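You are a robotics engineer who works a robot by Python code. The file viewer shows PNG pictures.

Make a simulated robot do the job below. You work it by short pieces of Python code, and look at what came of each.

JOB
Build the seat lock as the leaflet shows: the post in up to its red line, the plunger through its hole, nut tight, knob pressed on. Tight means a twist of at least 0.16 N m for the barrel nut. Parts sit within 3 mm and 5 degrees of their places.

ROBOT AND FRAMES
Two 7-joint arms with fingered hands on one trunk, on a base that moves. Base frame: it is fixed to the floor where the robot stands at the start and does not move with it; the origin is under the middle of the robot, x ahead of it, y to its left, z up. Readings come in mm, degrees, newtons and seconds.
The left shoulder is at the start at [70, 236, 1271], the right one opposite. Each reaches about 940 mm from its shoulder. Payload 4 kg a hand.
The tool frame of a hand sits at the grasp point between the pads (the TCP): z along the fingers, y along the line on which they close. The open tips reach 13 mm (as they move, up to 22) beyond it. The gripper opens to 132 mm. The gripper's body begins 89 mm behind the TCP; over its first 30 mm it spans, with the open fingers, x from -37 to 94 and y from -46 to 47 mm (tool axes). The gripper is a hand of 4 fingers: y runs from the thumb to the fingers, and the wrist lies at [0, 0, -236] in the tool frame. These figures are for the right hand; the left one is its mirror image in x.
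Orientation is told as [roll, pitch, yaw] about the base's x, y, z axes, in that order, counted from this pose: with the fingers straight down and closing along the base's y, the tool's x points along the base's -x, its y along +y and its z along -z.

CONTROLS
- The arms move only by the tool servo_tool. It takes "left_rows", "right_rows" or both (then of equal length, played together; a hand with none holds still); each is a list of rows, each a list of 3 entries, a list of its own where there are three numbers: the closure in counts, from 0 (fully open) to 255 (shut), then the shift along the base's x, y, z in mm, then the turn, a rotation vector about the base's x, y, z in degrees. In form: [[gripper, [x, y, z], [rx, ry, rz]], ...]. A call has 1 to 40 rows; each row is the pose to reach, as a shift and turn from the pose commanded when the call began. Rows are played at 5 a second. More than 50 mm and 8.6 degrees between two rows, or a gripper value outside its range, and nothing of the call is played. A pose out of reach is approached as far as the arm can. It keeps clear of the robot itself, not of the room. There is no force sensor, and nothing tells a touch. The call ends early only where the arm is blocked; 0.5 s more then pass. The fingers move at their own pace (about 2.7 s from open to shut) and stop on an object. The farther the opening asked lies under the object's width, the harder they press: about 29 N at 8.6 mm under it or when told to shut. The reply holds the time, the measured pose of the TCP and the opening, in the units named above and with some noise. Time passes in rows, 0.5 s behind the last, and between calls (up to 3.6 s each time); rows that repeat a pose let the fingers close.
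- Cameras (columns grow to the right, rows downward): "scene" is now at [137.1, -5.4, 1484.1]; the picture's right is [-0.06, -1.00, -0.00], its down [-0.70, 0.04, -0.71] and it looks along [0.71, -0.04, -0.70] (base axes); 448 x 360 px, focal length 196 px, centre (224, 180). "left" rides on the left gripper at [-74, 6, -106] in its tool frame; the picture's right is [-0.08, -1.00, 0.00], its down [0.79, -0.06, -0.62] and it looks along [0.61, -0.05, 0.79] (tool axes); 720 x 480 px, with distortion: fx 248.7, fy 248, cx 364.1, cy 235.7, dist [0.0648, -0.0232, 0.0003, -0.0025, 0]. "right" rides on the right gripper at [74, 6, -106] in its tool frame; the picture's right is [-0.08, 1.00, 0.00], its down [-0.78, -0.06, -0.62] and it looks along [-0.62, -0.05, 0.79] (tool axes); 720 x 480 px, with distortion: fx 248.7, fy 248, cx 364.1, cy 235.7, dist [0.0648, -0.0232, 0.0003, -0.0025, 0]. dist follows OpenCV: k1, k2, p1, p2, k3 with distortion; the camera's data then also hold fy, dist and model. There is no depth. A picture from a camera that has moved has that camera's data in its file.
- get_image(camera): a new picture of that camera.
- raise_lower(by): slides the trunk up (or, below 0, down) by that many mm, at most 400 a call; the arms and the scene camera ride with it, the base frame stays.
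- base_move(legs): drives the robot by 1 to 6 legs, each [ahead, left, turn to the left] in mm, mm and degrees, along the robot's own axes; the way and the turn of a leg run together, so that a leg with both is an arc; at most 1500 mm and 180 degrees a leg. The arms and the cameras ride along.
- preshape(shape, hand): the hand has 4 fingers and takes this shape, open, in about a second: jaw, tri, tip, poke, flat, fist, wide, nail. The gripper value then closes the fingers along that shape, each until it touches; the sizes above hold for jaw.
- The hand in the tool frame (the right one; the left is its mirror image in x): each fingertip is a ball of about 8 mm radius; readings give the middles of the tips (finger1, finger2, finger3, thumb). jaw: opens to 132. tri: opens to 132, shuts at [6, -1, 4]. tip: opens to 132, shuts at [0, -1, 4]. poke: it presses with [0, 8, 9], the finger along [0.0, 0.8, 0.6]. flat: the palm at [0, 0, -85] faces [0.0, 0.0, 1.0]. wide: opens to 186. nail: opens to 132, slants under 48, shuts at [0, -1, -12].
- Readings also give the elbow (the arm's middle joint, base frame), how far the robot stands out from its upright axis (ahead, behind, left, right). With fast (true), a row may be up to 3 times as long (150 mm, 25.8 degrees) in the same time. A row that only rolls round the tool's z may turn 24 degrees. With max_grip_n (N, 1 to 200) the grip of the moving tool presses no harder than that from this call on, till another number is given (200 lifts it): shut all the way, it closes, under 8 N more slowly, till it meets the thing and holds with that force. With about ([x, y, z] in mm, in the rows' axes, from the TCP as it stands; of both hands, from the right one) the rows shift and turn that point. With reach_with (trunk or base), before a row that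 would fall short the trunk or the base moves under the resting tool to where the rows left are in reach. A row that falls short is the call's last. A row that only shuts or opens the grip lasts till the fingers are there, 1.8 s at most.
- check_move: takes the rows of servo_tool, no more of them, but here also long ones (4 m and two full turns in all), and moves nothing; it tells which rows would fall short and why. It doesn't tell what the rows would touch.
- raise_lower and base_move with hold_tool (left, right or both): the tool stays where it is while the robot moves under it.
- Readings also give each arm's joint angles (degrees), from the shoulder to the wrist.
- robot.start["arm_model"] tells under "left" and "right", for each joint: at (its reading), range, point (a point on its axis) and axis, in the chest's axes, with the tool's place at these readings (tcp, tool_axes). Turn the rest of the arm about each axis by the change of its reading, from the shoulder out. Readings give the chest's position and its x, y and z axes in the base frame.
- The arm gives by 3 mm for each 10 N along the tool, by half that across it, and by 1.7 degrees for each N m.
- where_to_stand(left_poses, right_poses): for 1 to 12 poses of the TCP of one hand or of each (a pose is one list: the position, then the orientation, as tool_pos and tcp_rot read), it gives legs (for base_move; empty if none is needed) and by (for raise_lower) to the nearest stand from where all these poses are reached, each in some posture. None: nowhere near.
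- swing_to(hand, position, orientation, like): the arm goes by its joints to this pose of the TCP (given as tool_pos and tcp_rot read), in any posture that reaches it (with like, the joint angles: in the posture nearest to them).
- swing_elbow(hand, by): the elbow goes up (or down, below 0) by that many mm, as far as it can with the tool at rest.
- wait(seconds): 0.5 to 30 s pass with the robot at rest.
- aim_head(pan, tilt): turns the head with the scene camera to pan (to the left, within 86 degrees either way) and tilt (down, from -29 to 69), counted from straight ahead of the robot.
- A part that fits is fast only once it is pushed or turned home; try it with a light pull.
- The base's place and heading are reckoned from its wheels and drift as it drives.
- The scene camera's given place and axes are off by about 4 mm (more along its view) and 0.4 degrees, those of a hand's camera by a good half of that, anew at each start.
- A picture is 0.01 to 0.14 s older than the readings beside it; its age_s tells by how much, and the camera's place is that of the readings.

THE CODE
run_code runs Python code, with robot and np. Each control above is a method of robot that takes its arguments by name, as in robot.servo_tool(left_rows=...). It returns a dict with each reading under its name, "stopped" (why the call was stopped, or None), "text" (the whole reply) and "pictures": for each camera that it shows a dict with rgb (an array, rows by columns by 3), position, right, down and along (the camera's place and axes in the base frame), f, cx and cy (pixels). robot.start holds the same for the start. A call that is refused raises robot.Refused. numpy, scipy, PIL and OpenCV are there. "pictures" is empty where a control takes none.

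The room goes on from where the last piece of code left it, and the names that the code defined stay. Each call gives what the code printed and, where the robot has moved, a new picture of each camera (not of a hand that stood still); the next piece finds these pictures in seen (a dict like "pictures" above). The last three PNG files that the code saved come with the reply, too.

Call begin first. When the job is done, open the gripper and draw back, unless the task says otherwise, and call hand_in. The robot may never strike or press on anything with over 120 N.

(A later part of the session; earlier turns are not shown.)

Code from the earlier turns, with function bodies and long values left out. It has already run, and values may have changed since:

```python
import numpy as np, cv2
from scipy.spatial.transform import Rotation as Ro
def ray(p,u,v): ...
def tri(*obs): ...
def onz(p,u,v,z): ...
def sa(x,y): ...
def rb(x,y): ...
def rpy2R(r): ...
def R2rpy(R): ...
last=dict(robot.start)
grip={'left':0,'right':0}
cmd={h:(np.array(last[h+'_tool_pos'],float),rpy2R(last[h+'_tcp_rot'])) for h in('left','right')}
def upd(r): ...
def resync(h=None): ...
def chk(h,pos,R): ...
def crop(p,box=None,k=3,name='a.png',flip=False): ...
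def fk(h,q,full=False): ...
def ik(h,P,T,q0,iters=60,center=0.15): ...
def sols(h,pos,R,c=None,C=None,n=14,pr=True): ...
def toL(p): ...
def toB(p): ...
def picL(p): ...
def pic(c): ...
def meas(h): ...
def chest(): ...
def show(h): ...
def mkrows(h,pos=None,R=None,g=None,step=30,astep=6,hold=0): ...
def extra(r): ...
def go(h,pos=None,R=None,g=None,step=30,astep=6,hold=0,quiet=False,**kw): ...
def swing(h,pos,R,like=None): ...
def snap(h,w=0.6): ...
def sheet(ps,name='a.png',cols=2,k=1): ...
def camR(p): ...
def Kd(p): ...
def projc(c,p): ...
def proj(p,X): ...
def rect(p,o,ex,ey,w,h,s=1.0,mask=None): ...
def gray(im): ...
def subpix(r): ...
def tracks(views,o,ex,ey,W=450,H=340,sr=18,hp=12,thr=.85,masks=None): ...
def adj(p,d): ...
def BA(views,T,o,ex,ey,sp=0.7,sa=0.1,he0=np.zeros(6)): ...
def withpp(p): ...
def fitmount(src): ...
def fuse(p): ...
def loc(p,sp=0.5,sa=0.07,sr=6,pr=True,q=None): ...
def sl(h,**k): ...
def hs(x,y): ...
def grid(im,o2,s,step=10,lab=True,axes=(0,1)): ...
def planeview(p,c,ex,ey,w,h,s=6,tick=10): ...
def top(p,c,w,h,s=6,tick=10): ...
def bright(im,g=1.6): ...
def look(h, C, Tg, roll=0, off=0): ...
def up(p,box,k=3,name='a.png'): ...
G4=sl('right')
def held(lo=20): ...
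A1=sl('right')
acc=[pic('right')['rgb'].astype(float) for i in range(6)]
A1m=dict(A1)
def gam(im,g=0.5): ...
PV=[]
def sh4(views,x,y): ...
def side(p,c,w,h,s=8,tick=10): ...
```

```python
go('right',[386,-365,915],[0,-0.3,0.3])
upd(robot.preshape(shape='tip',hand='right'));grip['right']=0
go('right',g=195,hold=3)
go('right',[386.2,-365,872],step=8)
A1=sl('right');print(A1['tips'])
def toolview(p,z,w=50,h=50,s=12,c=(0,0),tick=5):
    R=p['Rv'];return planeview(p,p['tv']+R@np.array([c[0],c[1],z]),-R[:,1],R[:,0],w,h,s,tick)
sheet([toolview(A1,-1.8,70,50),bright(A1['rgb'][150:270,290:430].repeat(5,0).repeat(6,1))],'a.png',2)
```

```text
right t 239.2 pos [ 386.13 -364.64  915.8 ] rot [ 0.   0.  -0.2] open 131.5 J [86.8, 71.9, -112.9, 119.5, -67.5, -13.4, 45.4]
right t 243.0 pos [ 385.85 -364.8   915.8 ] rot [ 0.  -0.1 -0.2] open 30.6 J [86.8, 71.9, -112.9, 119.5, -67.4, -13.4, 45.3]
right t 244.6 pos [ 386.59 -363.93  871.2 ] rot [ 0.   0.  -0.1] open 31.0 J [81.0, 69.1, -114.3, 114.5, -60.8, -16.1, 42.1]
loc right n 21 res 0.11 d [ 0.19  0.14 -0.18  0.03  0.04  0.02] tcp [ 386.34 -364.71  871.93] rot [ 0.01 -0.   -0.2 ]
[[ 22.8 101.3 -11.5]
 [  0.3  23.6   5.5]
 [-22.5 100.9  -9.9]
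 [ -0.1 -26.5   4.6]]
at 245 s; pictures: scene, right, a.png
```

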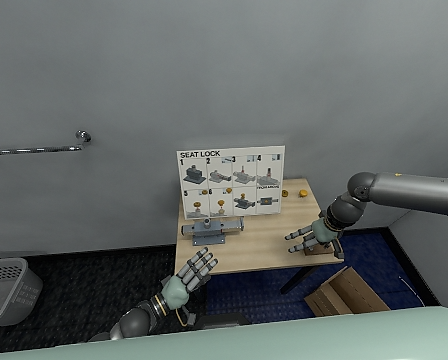

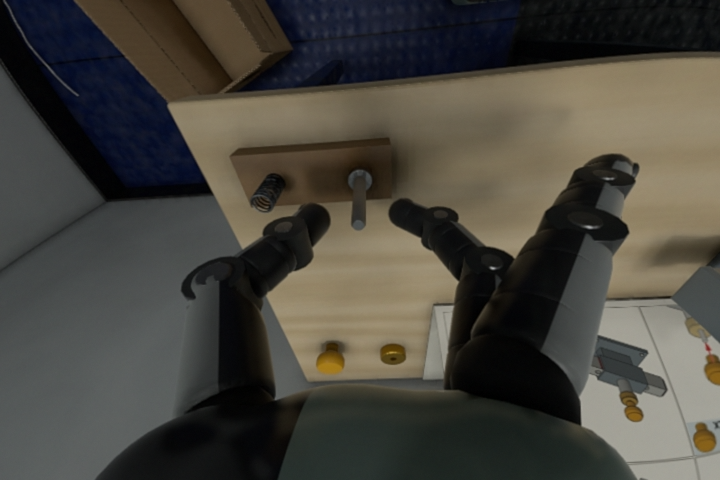

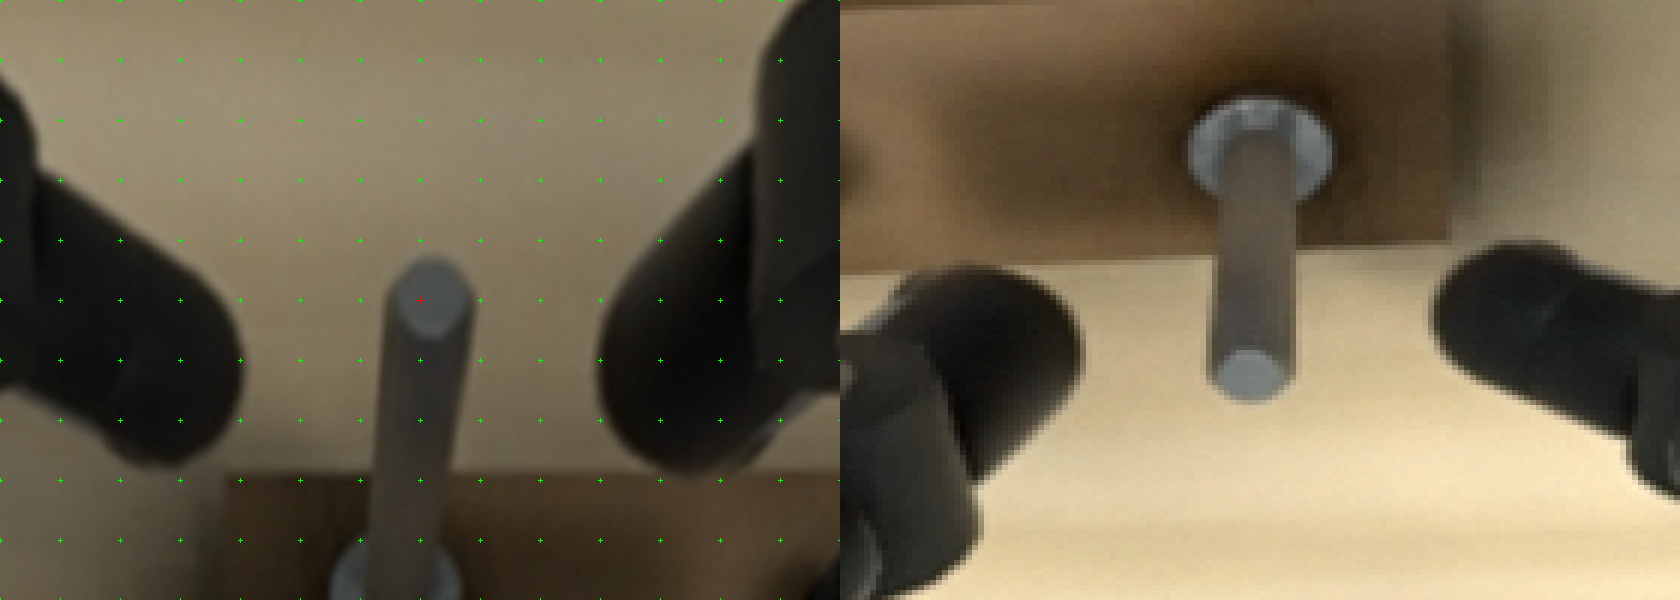

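```python
go('right',g=255,hold=4,max_grip_n=10)
A2=sl('right');print(A2['tips'])
go('right',[386.2,-365,880],step=2)
A3=sl('right');print(A3['tips'])
sheet([bright(a['rgb'][150:270,290:430].repeat(5,0).repeat(5,1)) for a in (A2,A3)],'a.png',2)
```

```text
right t 247.9 pos [ 386.65 -364.23  871.4 ] rot [ 0.  -0.1 -0.2] open 3.4 J [81.0, 69.2, -114.3, 114.5, -60.8, -16.0, 42.0]
loc right n 22 res 0.11 d [ 0.06  0.14 -0.23  0.03  0.04  0.02] tcp [ 386.25 -364.75  871.92] rot [ 0.03 -0.01 -0.2 ]
[[ 23.4  82.2   3.5]
 [ -0.2   7.9   4.9]
 [-23.4  81.8   2.1]
 [ -0.9 -11.8   3.3]]
right t 249.6 pos [ 387.62 -364.44  880.6 ] rot [ 0.1 -0.1 -0.2] open 3.4 J [81.8, 69.8, -113.7, 115.4, -62.1, -15.6, 42.5]
loc right n 25 res 0.11 d [ 0.12 -0.37  0.17  0.11  0.02 -0.  ] tcp [ 386.57 -365.24  880.27] rot [ 0.05  0.01 -0.19]
[[ 23.4  82.2   3.5]
 [ -0.2   7.9   4.9]
 [-23.4  81.8   2.1]
 [ -0.9 -11.8   3.3]]
at 250 s; pictures: scene, right, a.png
```

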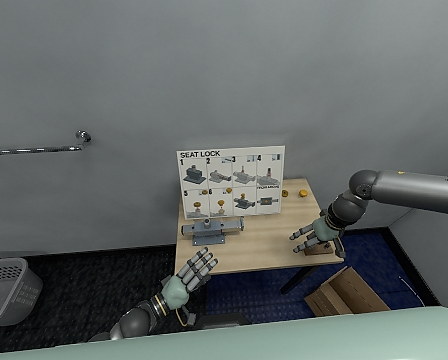

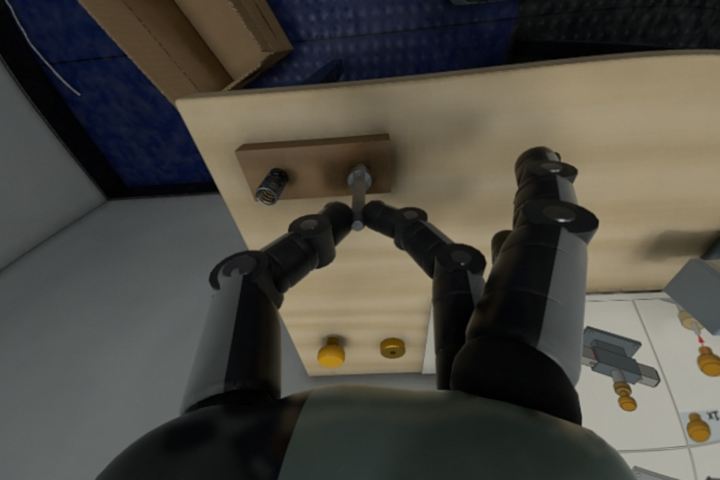

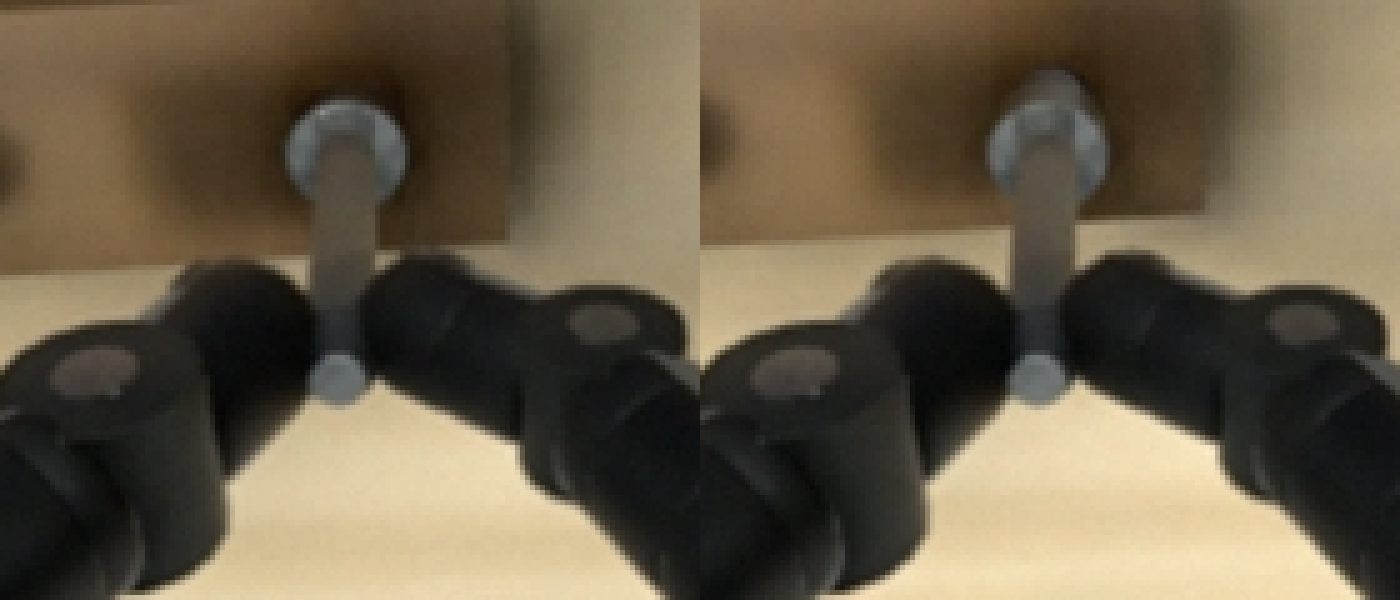

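```python
GG=[]
for p,st in [([386.2,-365,896],3),([440,-250,896],8),([450,-130,945],8),([486.3,-30,996],8),([486.3,24,996],6)]:
    r=go('right',p,step=st)
    GG.append(pic('right'))
    if r['bad'] or last['right_opening']<2: break
sheet([bright(g['rgb'][140:260,310:410]) for g in GG],'a.png',5,3)
A1=sl('right');B1=sl('left')
sheet([side(B1,[486.1,23.1,945],80,120,8)],'b.png',1)
```

```text
right t 251.6 pos [ 386.97 -364.77  896.4 ] rot [ 0.  -0.1 -0.2] open 3.4 J [83.4, 70.8, -112.5, 117.3, -64.8, -14.8, 43.8]
right t 255.3 pos [ 439.41 -249.52  896.4 ] rot [ 0.   0.  -0.2] open 3.4 J [84.3, 49.8, -110.6, 112.4, -68.0, -12.8, 61.0]
right t 259.7 pos [ 451.09 -128.88  944.8 ] rot [ 0.   0.  -0.2] open 3.4 J [91.1, 31.2, -109.5, 112.2, -72.0, -6.3, 80.1]
right t 263.3 pos [484.63 -28.29 996.1 ] rot [-0.1 -0.1 -0.2] open 3.4 J [100.3, 13.6, -111.2, 100.8, -69.8, 6.2, 86.6]
right t 265.7 pos [485.65  24.02 996.2 ] rot [-0.1  0.  -0.2] open 3.4 J [99.1, 5.7, -109.4, 94.0, -70.9, 7.5, 88.3]
loc right n 91 res 0.08 d [-0.61  0.19  0.56  0.02  0.   -0.09] tcp [485.23  23.32 995.72] rot [-0.07 -0.03 -0.18]
loc left n 109 res 0.12 d [ 0.55 -0.14 -0.88  0.05  0.02  0.01]
at 267 s; pictures: scene, right, a.png, b.png
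```

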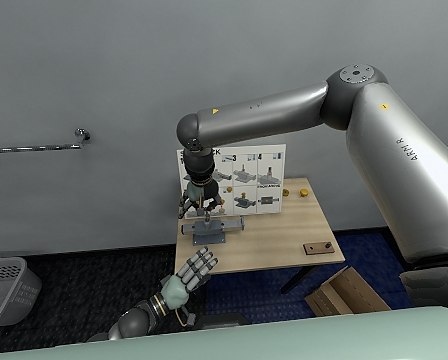

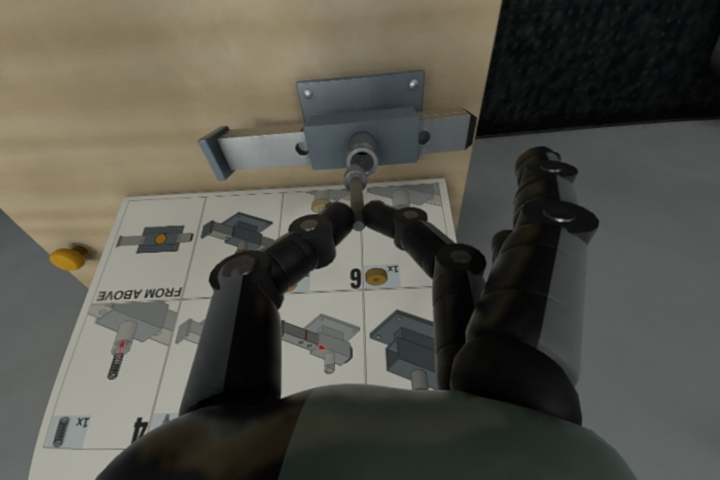

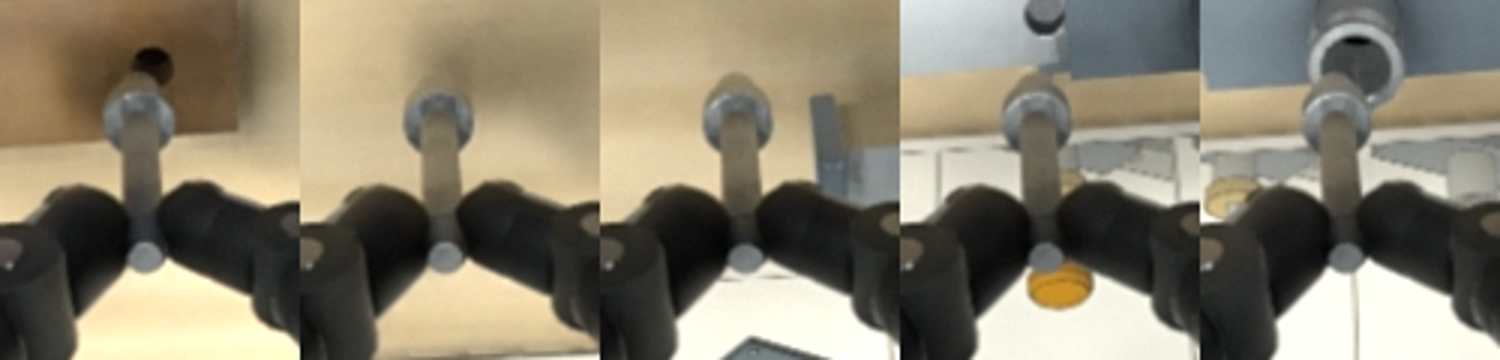

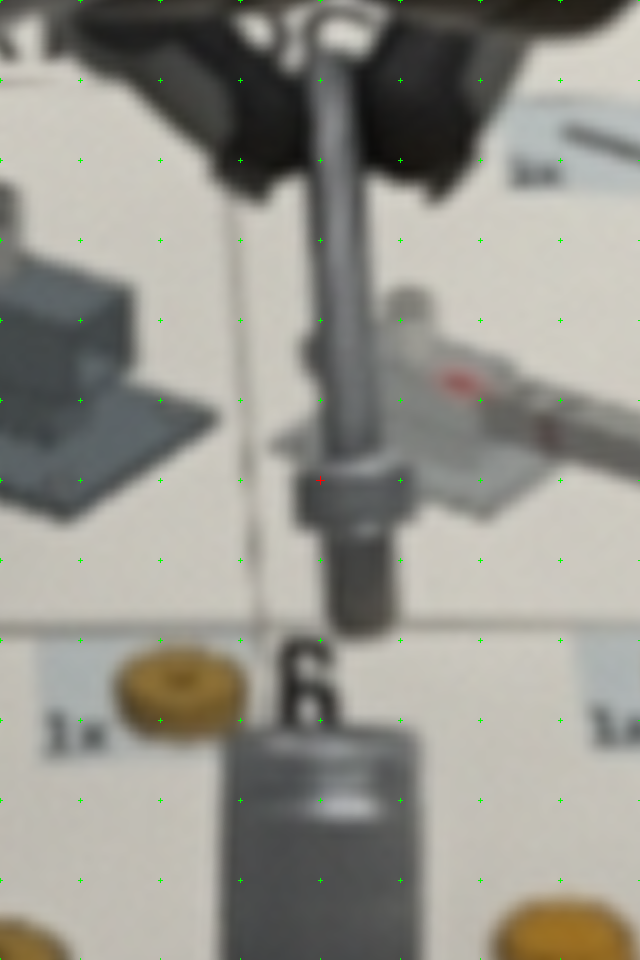

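```python
def sidept(p,c,w,h,s,x,y):
    d=np.array(c,float)-p['position'];d[2]=0;d/=np.linalg.norm(d)
    X=np.array(c,float)+np.array([d[1],-d[0],0])*(x/s-w/2)+np.array([0,0,-1.])*(y/s-h/2)
    return (p,*proj(p,X))
BAR=np.array([486.1,23.1,912.])
cT,e1=tri((A1,355.0,180.0),sidept(B1,[486.1,23.1,945],80,120,8,355,468))
sT,e2=tri((A1,358.7,225.4),sidept(B1,[486.1,23.1,945],80,120,8,331,58))
print(cT,e1,sT,e2)
ax=(sT-cT)/np.linalg.norm(sT-cT);print(ax)
def align(h,pt,ax,target):
    # turn the hand so that ax becomes vertical and pt goes to target
    v=np.cross(ax,[0,0,1.]);D=Ro.from_rotvec(v/max(np.linalg.norm(v),1e-9)*np.arcsin(np.linalg.norm(v))).as_matrix()
    P,R=cmd[h];return np.array(target,float)+D@(P-pt),D@R
P,R=align('right',cT,ax,[486.1,23.1,936]);print(P,R2rpy(R))
go('right',P,R,step=3,astep=1)
A1=sl('right');B1=sl('left')
sheet([side(B1,[486.1,23.1,945],80,120,8),side(A1,[486.1,23.1,945],80,120,8)],'b.png',2)
```

```text
[484.59  19.11 946.46] [0.19, 0.19] [485.63  22.28 997.68] [0.49, 0.49]
[0.02 0.06 1.  ]
[486.81  24.92 985.77] [ 3.53 -1.47  0.25]
right t 268.3 pos [487.49  26.45 986.  ] rot [ 3.8 -1.5  0.1] open 3.4 J [97.5, 8.8, -109.3, 96.7, -67.4, 3.9, 87.7]
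loc right n 88 res 0.06 d [-1.18 -0.45 -0.26  0.07 -0.05 -0.03] tcp [486.69  24.93 985.9 ] rot [ 3.62 -1.33  0.06]
loc left n 106 res 0.12 d [ 0.58 -0.13 -0.84  0.05  0.02  0.01]
at 270 s; pictures: scene, right, b.png
```

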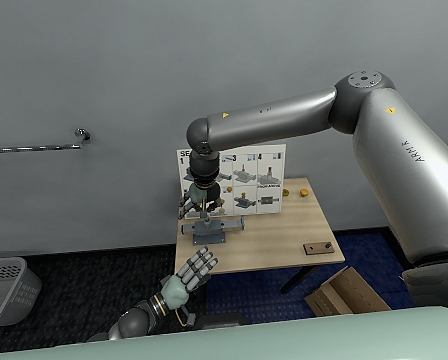

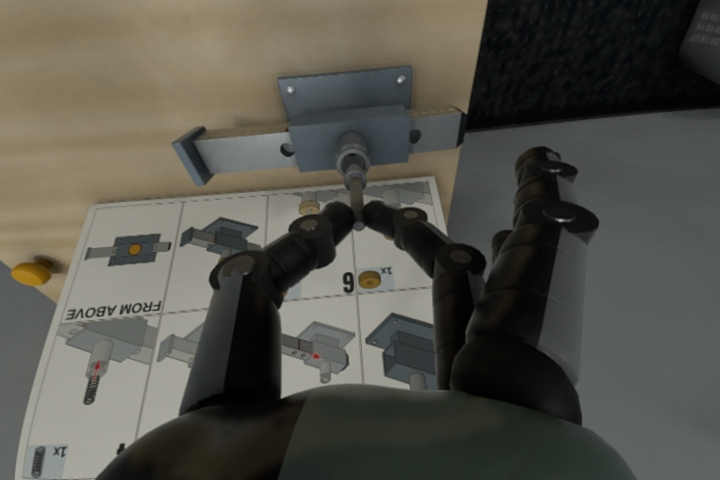

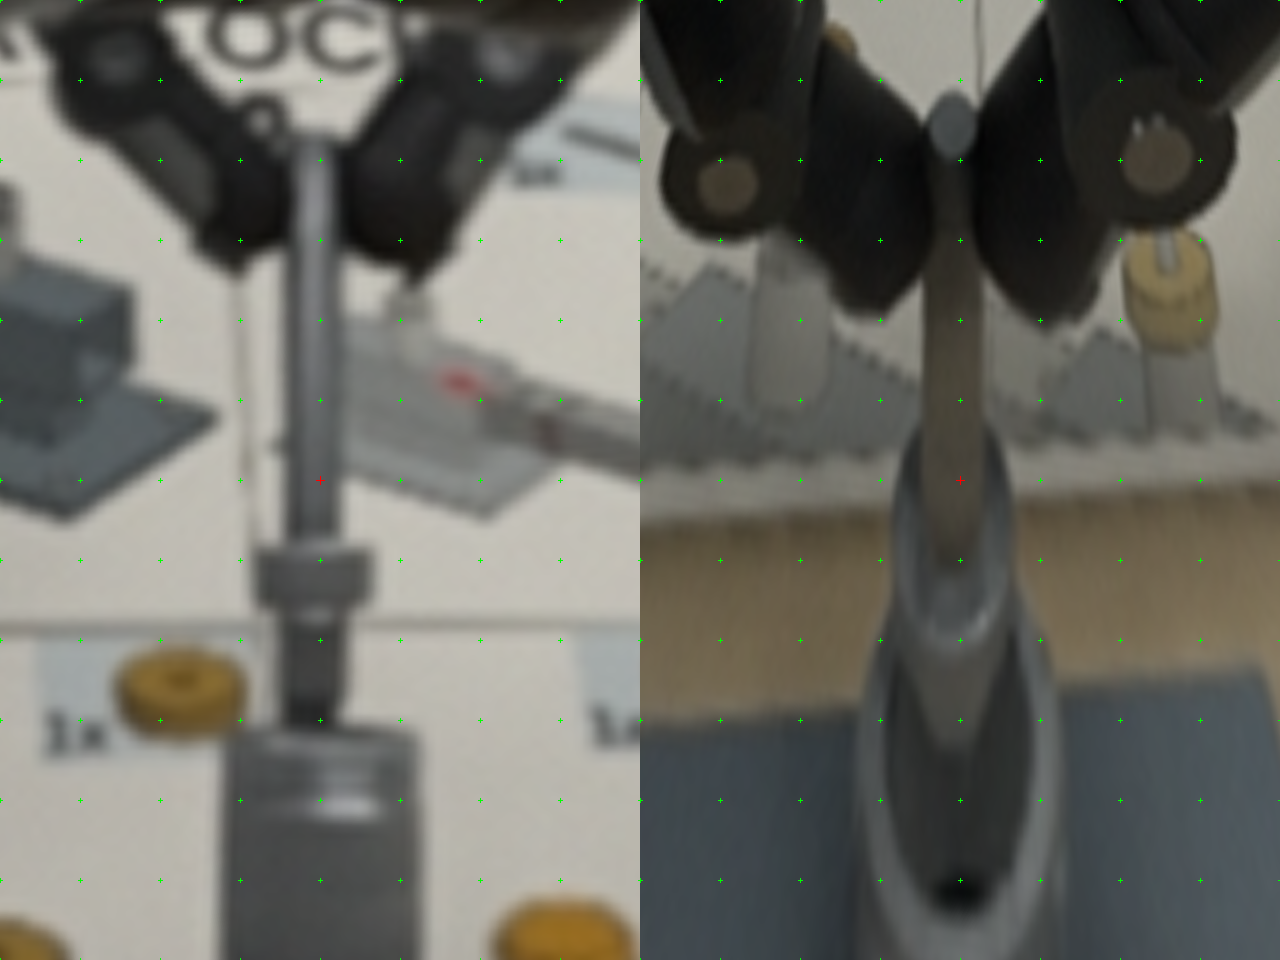

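```python
P=cmd['right'][0]+[0,-0.8,0]
go('right',[P[0],P[1],955],step=3)
A1=sl('right');B1=sl('left')
go('right',[P[0],P[1],931],step=2)
A2=sl('right');B2=sl('left')
sheet([side(b,[486.1,23.1,925],50,90,8) for b in(B1,A1,B2,A2)],'b.png',4)
```

```text
right t 272.1 pos [486.39  24.38 953.9 ] rot [ 3.4 -1.3 -0. ] open 3.4 J [94.3, 7.9, -111.9, 94.6, -64.8, 1.4, 86.4]
loc right n 69 res 0.06 d [-0.08 -0.33 -0.29  0.    0.03 -0.03] tcp [485.7   23.47 954.07] rot [ 3.48 -1.21  0.09]
loc left n 94 res 0.12 d [ 0.49 -0.08 -0.8   0.07  0.02  0.  ]
right t 276.1 pos [485.62  25.14 931.  ] rot [ 3.4 -1.3 -0. ] open 3.3 J [91.8, 7.2, -113.2, 92.6, -63.3, -0.3, 85.1]
loc right n 67 res 0.05 d [-0.83 -0.1   0.28  0.06 -0.01 -0.03] tcp [485.83  24.02 930.6 ] rot [ 3.49 -1.22  0.1 ]
loc left n 86 res 0.11 d [ 0.51  0.05 -0.78  0.08  0.03  0.  ]
at 277 s; pictures: scene, right, b.png
```

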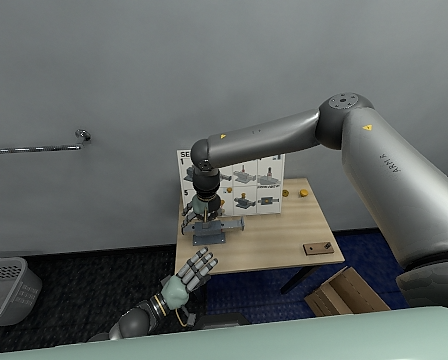

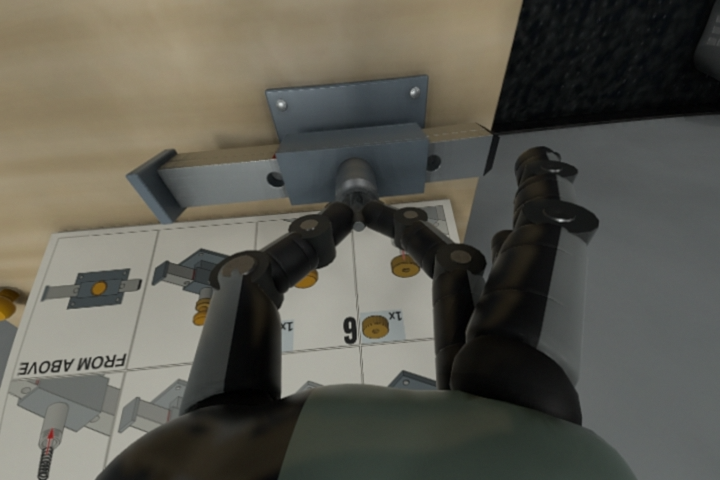

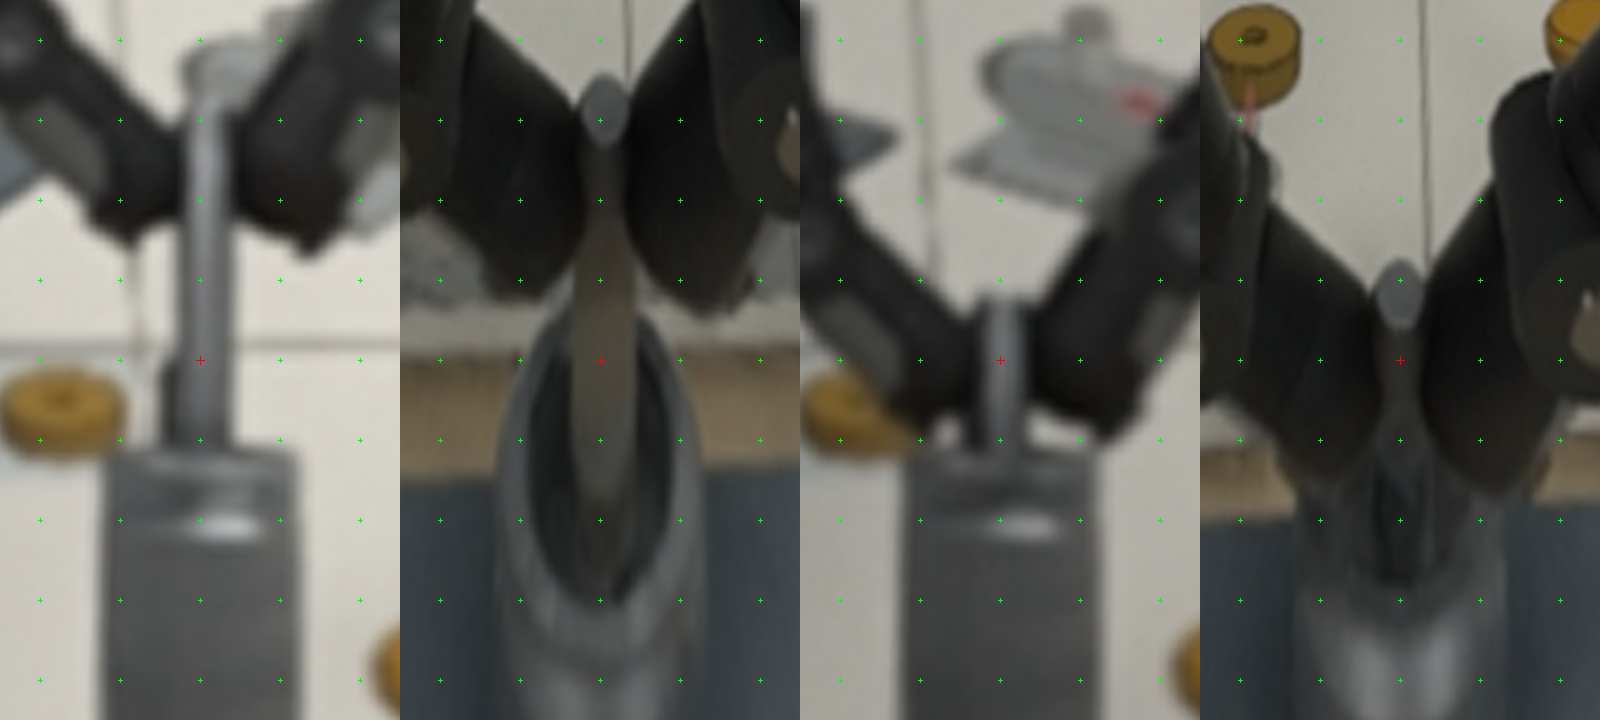

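```python
go('right',g=205,hold=3)
B1=sl('left')
go('right',[486,24,965],[0,-0.3,0.3],g=170,step=8)
A2=sl('right');B2=sl('left')
sheet([side(b,[486.1,23.1,925],50,90,8) for b in(B1,B2,A2)],'b.png',3)
```

```text
right t 279.2 pos [485.62  25.14 930.9 ] rot [ 3.4 -1.3 -0. ] open 25.3 J [91.8, 7.2, -113.2, 92.6, -63.3, -0.3, 85.1]
loc left n 88 res 0.10 d [ 0.5   0.04 -0.79  0.08  0.03  0.  ]
right t 281.3 pos [485.85  26.   962.6 ] rot [0.  0.1 0.1] open 43.5 J [95.4, 4.7, -112.1, 91.6, -68.0, 4.8, 86.6]
loc right n 78 res 0.08 d [-1.04  0.37 -0.99  0.02  0.03 -0.04] tcp [484.98  24.31 964.17] rot [0.13 0.16 0.16]
loc left n 101 res 0.11 d [ 0.46 -0.04 -0.85  0.07  0.03  0.  ]
at 282 s; pictures: scene, right, b.png
```

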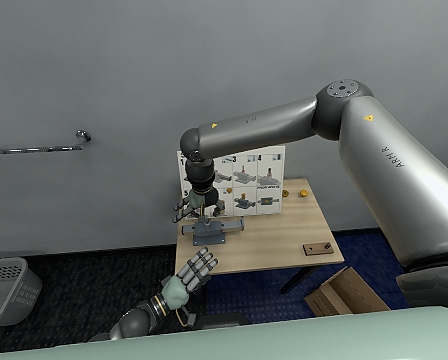

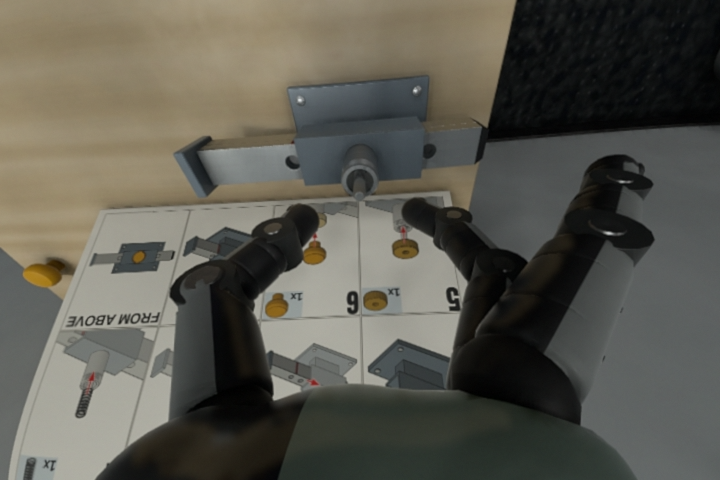

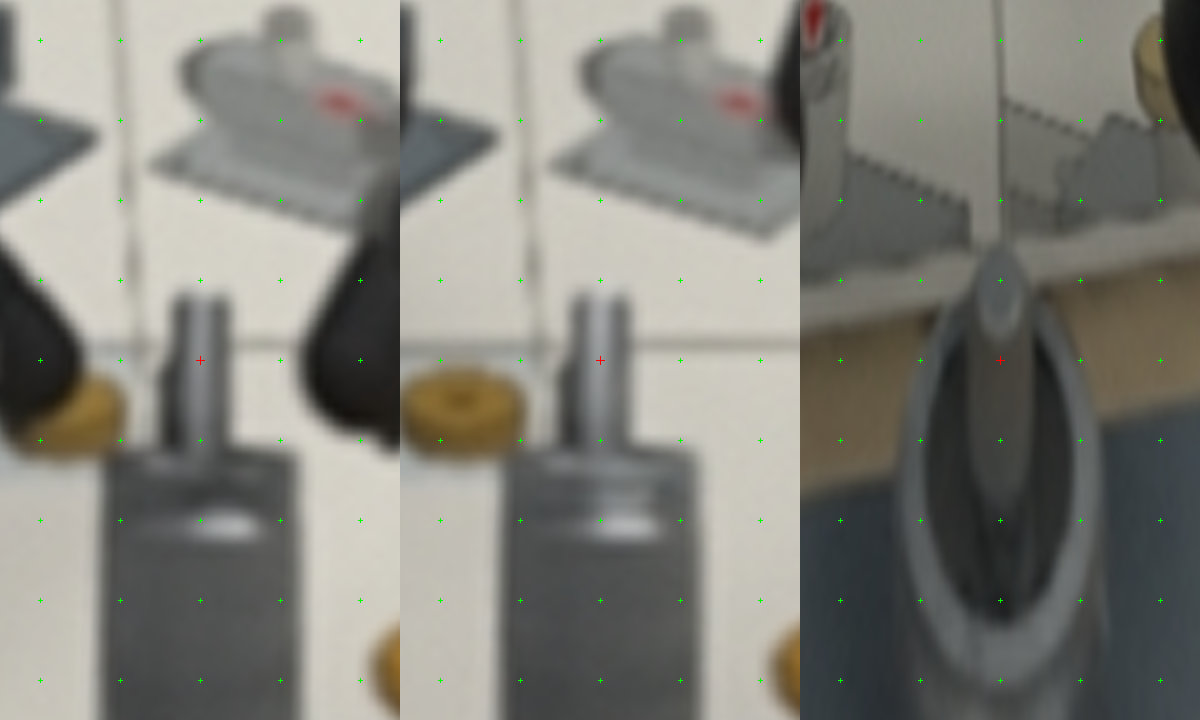

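```python
go('right',[470,-60,975],step=25)
go('right',[386.2,-425.3,900],g=190,step=35)
go('right',[386.2,-425.3,842],step=8)
A1=sl('right');print(A1['tips'])
sheet([toolview(A1,-3,70,50),bright(A1['rgb'][150:270,290:430].repeat(5,0).repeat(6,1))],'a.png',2)
```

```text
right t 283.7 pos [472.03 -57.49 975.9 ] rot [0.1 0.1 0.1] open 43.7 J [98.5, 18.1, -113.5, 105.3, -67.7, 2.4, 85.8]
right t 286.9 pos [ 386.72 -424.18  899.9 ] rot [-0.2  0.1  0.2] open 34.2 J [94.7, 76.4, -123.6, 113.2, -62.7, -10.1, 33.8]
right t 288.9 pos [ 384.4  -423.85  841.2 ] rot [-0.2  0.2  0.2] open 34.2 J [86.0, 72.4, -124.0, 107.7, -54.0, -12.0, 31.6]
loc right n 15 res 0.08 d [ 0.06  0.71 -0.03 -0.04 -0.    0.05] tcp [ 385.27 -424.68  841.85] rot [-0.1   0.14  0.1 ]
[[ 23.1 100.2 -10.2]
 [  0.1  25.3   5.4]
 [-23.5 102.7 -11.7]
 [ -0.2 -26.2   3. ]]
at 290 s; pictures: scene, right, a.png
```

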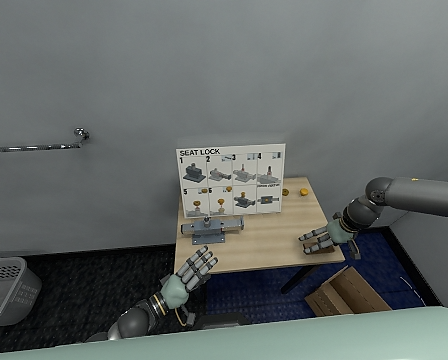

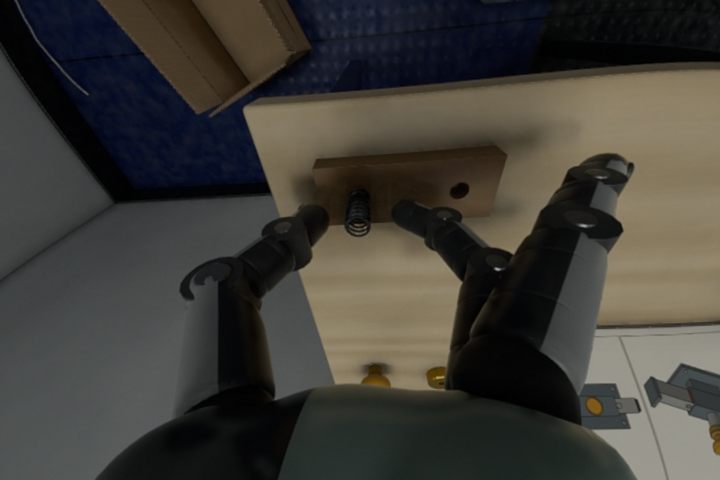

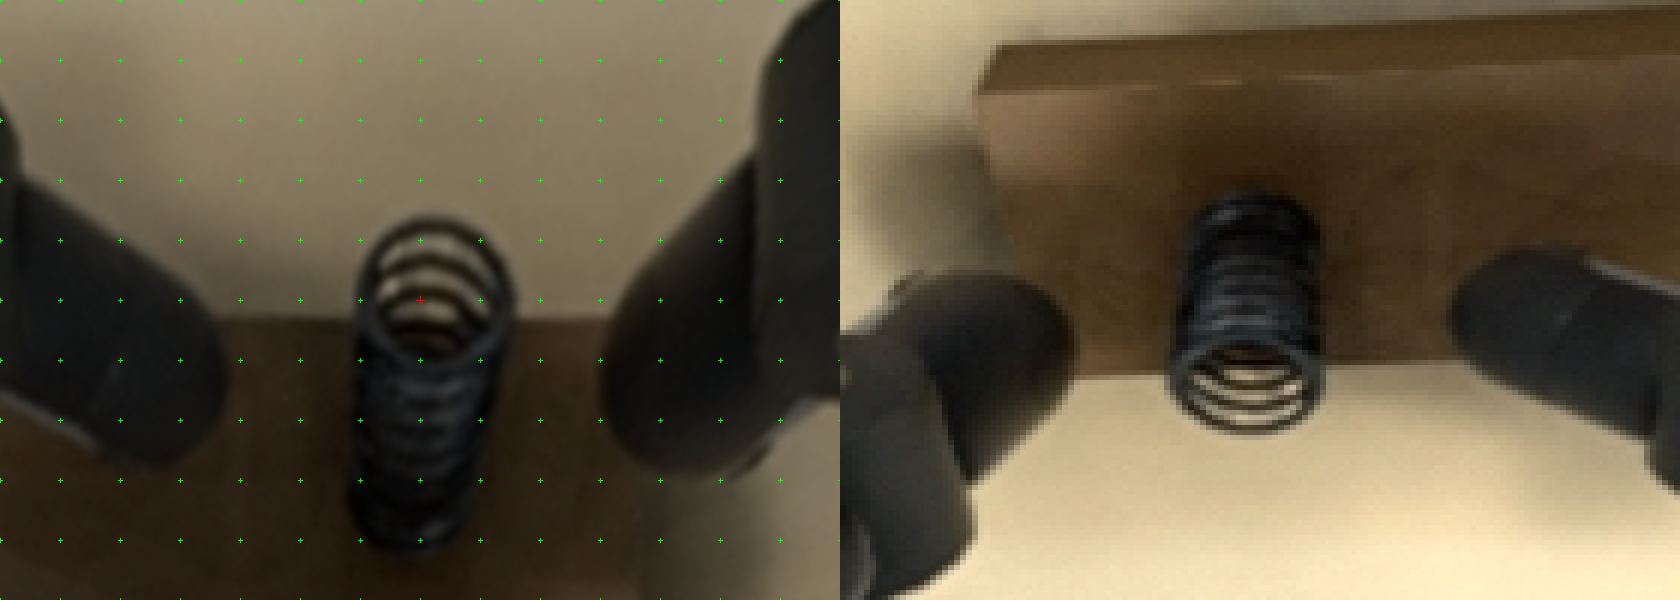

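```python
go('right',[386.5,-425.7,842])
go('right',g=255,hold=6,max_grip_n=6)
A2=sl('right');print(A2['tips'],A2['open'])
go('right',[386.5,-425.7,852],step=2)
A3=sl('right');print(A3['tips'])
sheet([bright(a['rgb'][150:270,290:430].repeat(5,0).repeat(5,1),2) for a in (A2,A3)],'a.png',2)
```

```text
right t 290.0 pos [ 385.93 -423.84  841.2 ] rot [-0.1  0.1  0.2] open 34.2 J [86.1, 72.5, -123.9, 107.5, -54.0, -11.9, 31.5]
right t 292.8 pos [ 386.03 -423.82  841.3 ] rot [-0.1  0.1  0.2] open 11.2 J [86.1, 72.4, -123.9, 107.5, -54.0, -11.9, 31.5]
loc right n 15 res 0.09 d [-0.19  0.75 -0.24 -0.06 -0.01  0.04] tcp [ 386.54 -424.9   841.85] rot [-0.11  0.1   0.11]
[[ 23.   91.8  -3. ]
 [  0.3  14.4   5.6]
 [-23.1  90.1  -3.2]
 [ -0.3 -14.4   5. ]] 11.1
right t 294.7 pos [ 386.13 -424.81  852.4 ] rot [-0.2  0.1  0.2] open 11.1 J [87.2, 73.5, -123.3, 108.6, -55.8, -11.8, 31.7]
loc right n 15 res 0.06 d [ 0.08 -0.16  0.3   0.05  0.    0.01] tcp [ 386.35 -425.88  852.22] rot [-0.19  0.18  0.14]
[[ 23.   91.8  -3. ]
 [  0.3  14.4   5.6]
 [-23.1  90.1  -3.2]
 [ -0.3 -14.4   5. ]]
at 295 s; pictures: scene, right, a.png
```

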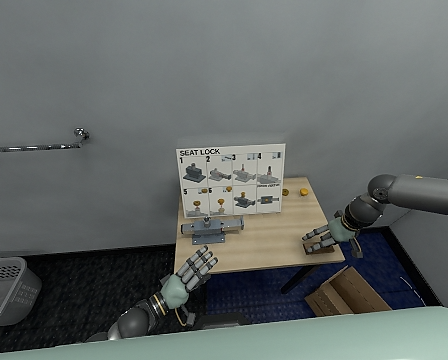

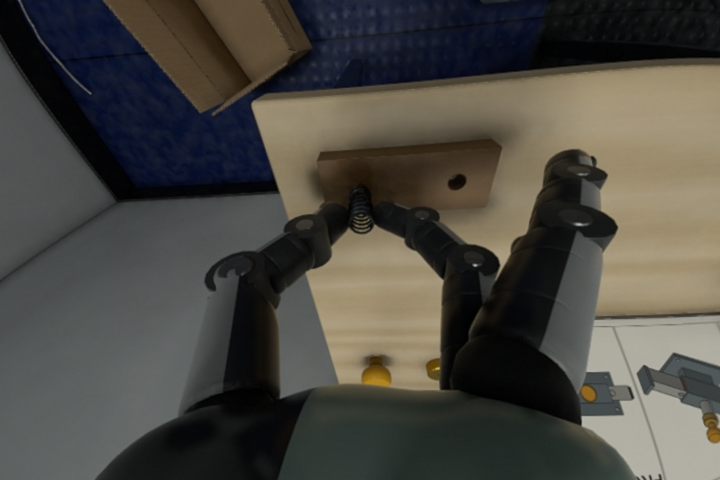

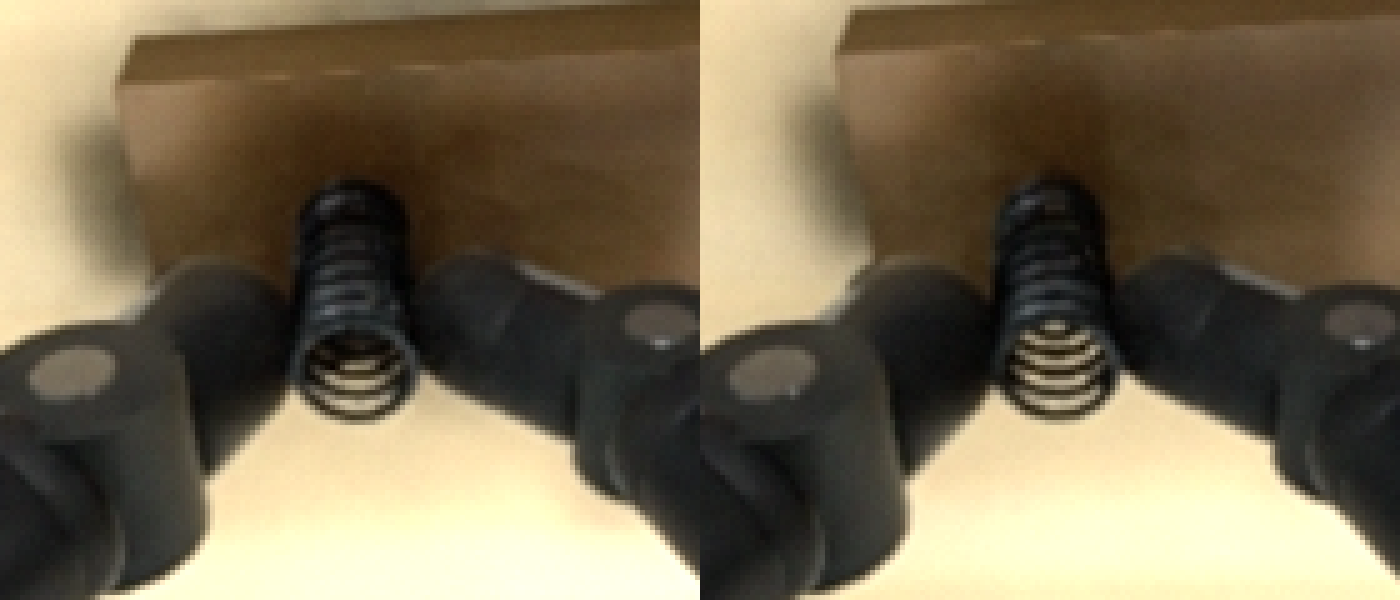

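```python
GG=[]
for p,st in [([386.5,-425.7,870],3),([440,-300,870],8),([450,-150,925],8),([486.3,-40,970],8),([486.8,23.5,968],6)]:
    r=go('right',p,step=st)
    GG.append(pic('right'))
    if r['bad'] or last['right_opening']<6: break
sheet([bright(g['rgb'][140:260,310:410]) for g in GG],'a.png',5,3)
A1=sl('right');B1=sl('left')
sheet([side(b,[486.1,23.1,945],50,80,12) for b in(B1,A1)],'b.png',2)
```

```text
right t 296.8 pos [ 386.58 -426.46  870.  ] rot [-0.2  0.1  0.2] open 11.1 J [89.2, 75.1, -121.9, 110.7, -59.2, -11.4, 32.4]
right t 300.9 pos [ 439.79 -298.27  869.2 ] rot [-0.2  0.1  0.2] open 11.1 J [85.2, 54.1, -117.1, 108.6, -61.3, -12.4, 52.0]
right t 306.1 pos [ 450.2  -148.58  926.8 ] rot [-0.2  0.1  0.2] open 11.1 J [86.9, 34.1, -108.9, 110.6, -71.6, -9.6, 75.2]
right t 309.8 pos [485.69 -40.23 970.7 ] rot [-0.3  0.1  0.2] open 11.1 J [96.1, 15.2, -111.1, 99.7, -70.1, 2.5, 83.8]
right t 312.6 pos [485.51  24.71 967.7 ] rot [-0.3  0.1  0.2] open 11.3 J [94.3, 5.2, -109.1, 91.2, -71.4, 3.8, 85.8]
loc right n 74 res 0.07 d [ 0.05  0.14 -0.19  0.02 -0.01 -0.01] tcp [485.47  24.14 967.61] rot [-0.25  0.13  0.17]
loc left n 98 res 0.12 d [ 0.68  0.7  -1.44  0.03  0.01  0.03]
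at 314 s; pictures: scene, right, a.png, b.png
```

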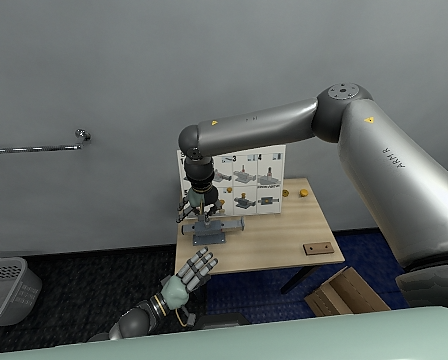

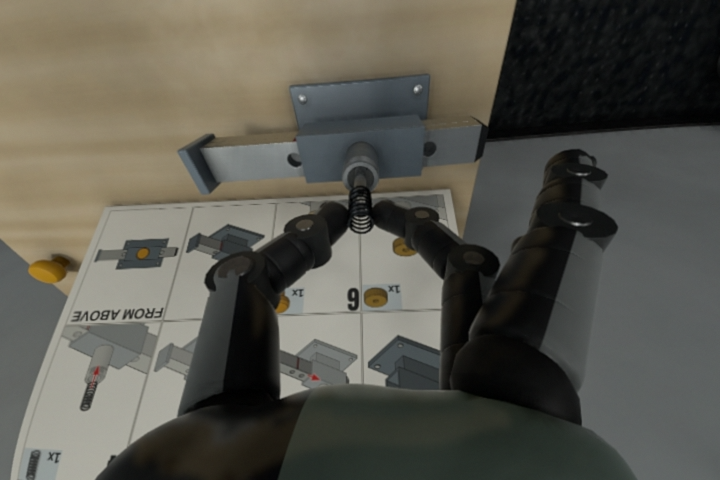

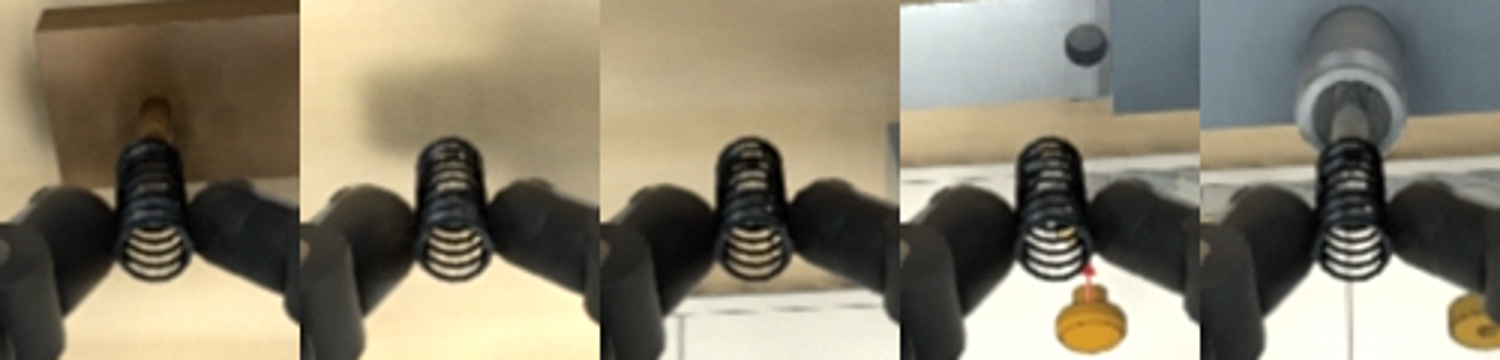

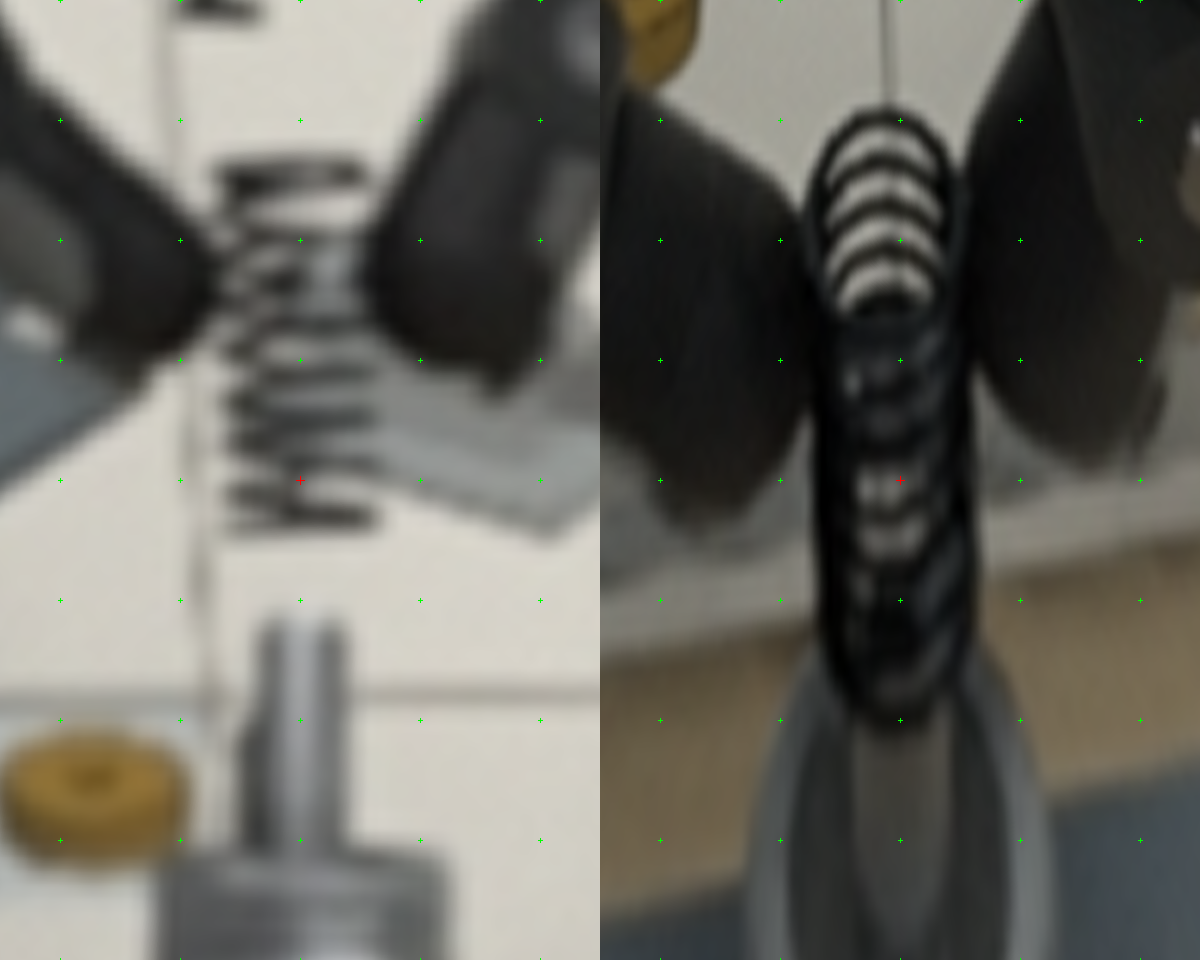

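```python
def circ(c,r,ax=(0,0,1),n=72):
    ax=np.array(ax,float);ax/=np.linalg.norm(ax);u=np.cross(ax,[0,1,0]);u/=np.linalg.norm(u);v=np.cross(ax,u)
    t=np.linspace(0,2*np.pi,n);return np.array(c,float)+r*(np.cos(t)[:,None]*u+np.sin(t)[:,None]*v)
def overlay(p,curves,c,half=45,k=9,g=1.4,flip=True):
    u,v=np.round(proj(p,c)).astype(int);x0=max(0,u-half);y0=max(0,v-half)
    im=cv2.resize(bright(p['rgb'][y0:y0+2*half,x0:x0+2*half],g),None,fx=k,fy=k,interpolation=cv2.INTER_CUBIC)
    for cu in curves:
        for a,b in ((proj(p,cu)-[x0,y0]+.5)*k-.5): cv2.circle(im,(int(round(a)),int(round(b))),1,(0,255,0),-1)
    if flip: im=np.rot90(im,-1) if p['h']=='left' else im[::-1,::-1]
    return np.ascontiguousarray(im)
sT,e=tri(sidept(A1,[486.1,23.1,945],50,80,12,286,213),sidept(B1,[486.1,23.1,945],50,80,12,290,168));print(sT,e)
sB=np.array([484,23.2,941.3])
cs=[circ(sT,6.2),circ(sB,6.2),circ(BAR,12.5),circ(BAR,9.2),circ([486.1,23.1,933],3)]
sheet([overlay(A1,cs,[486,23,945]),overlay(B1,cs,[486,23,945])],'a.png',2)
```

```text
[483.81  24.43 970.71] [0.1, 0.1]
at 314 s; pictures: a.png
```

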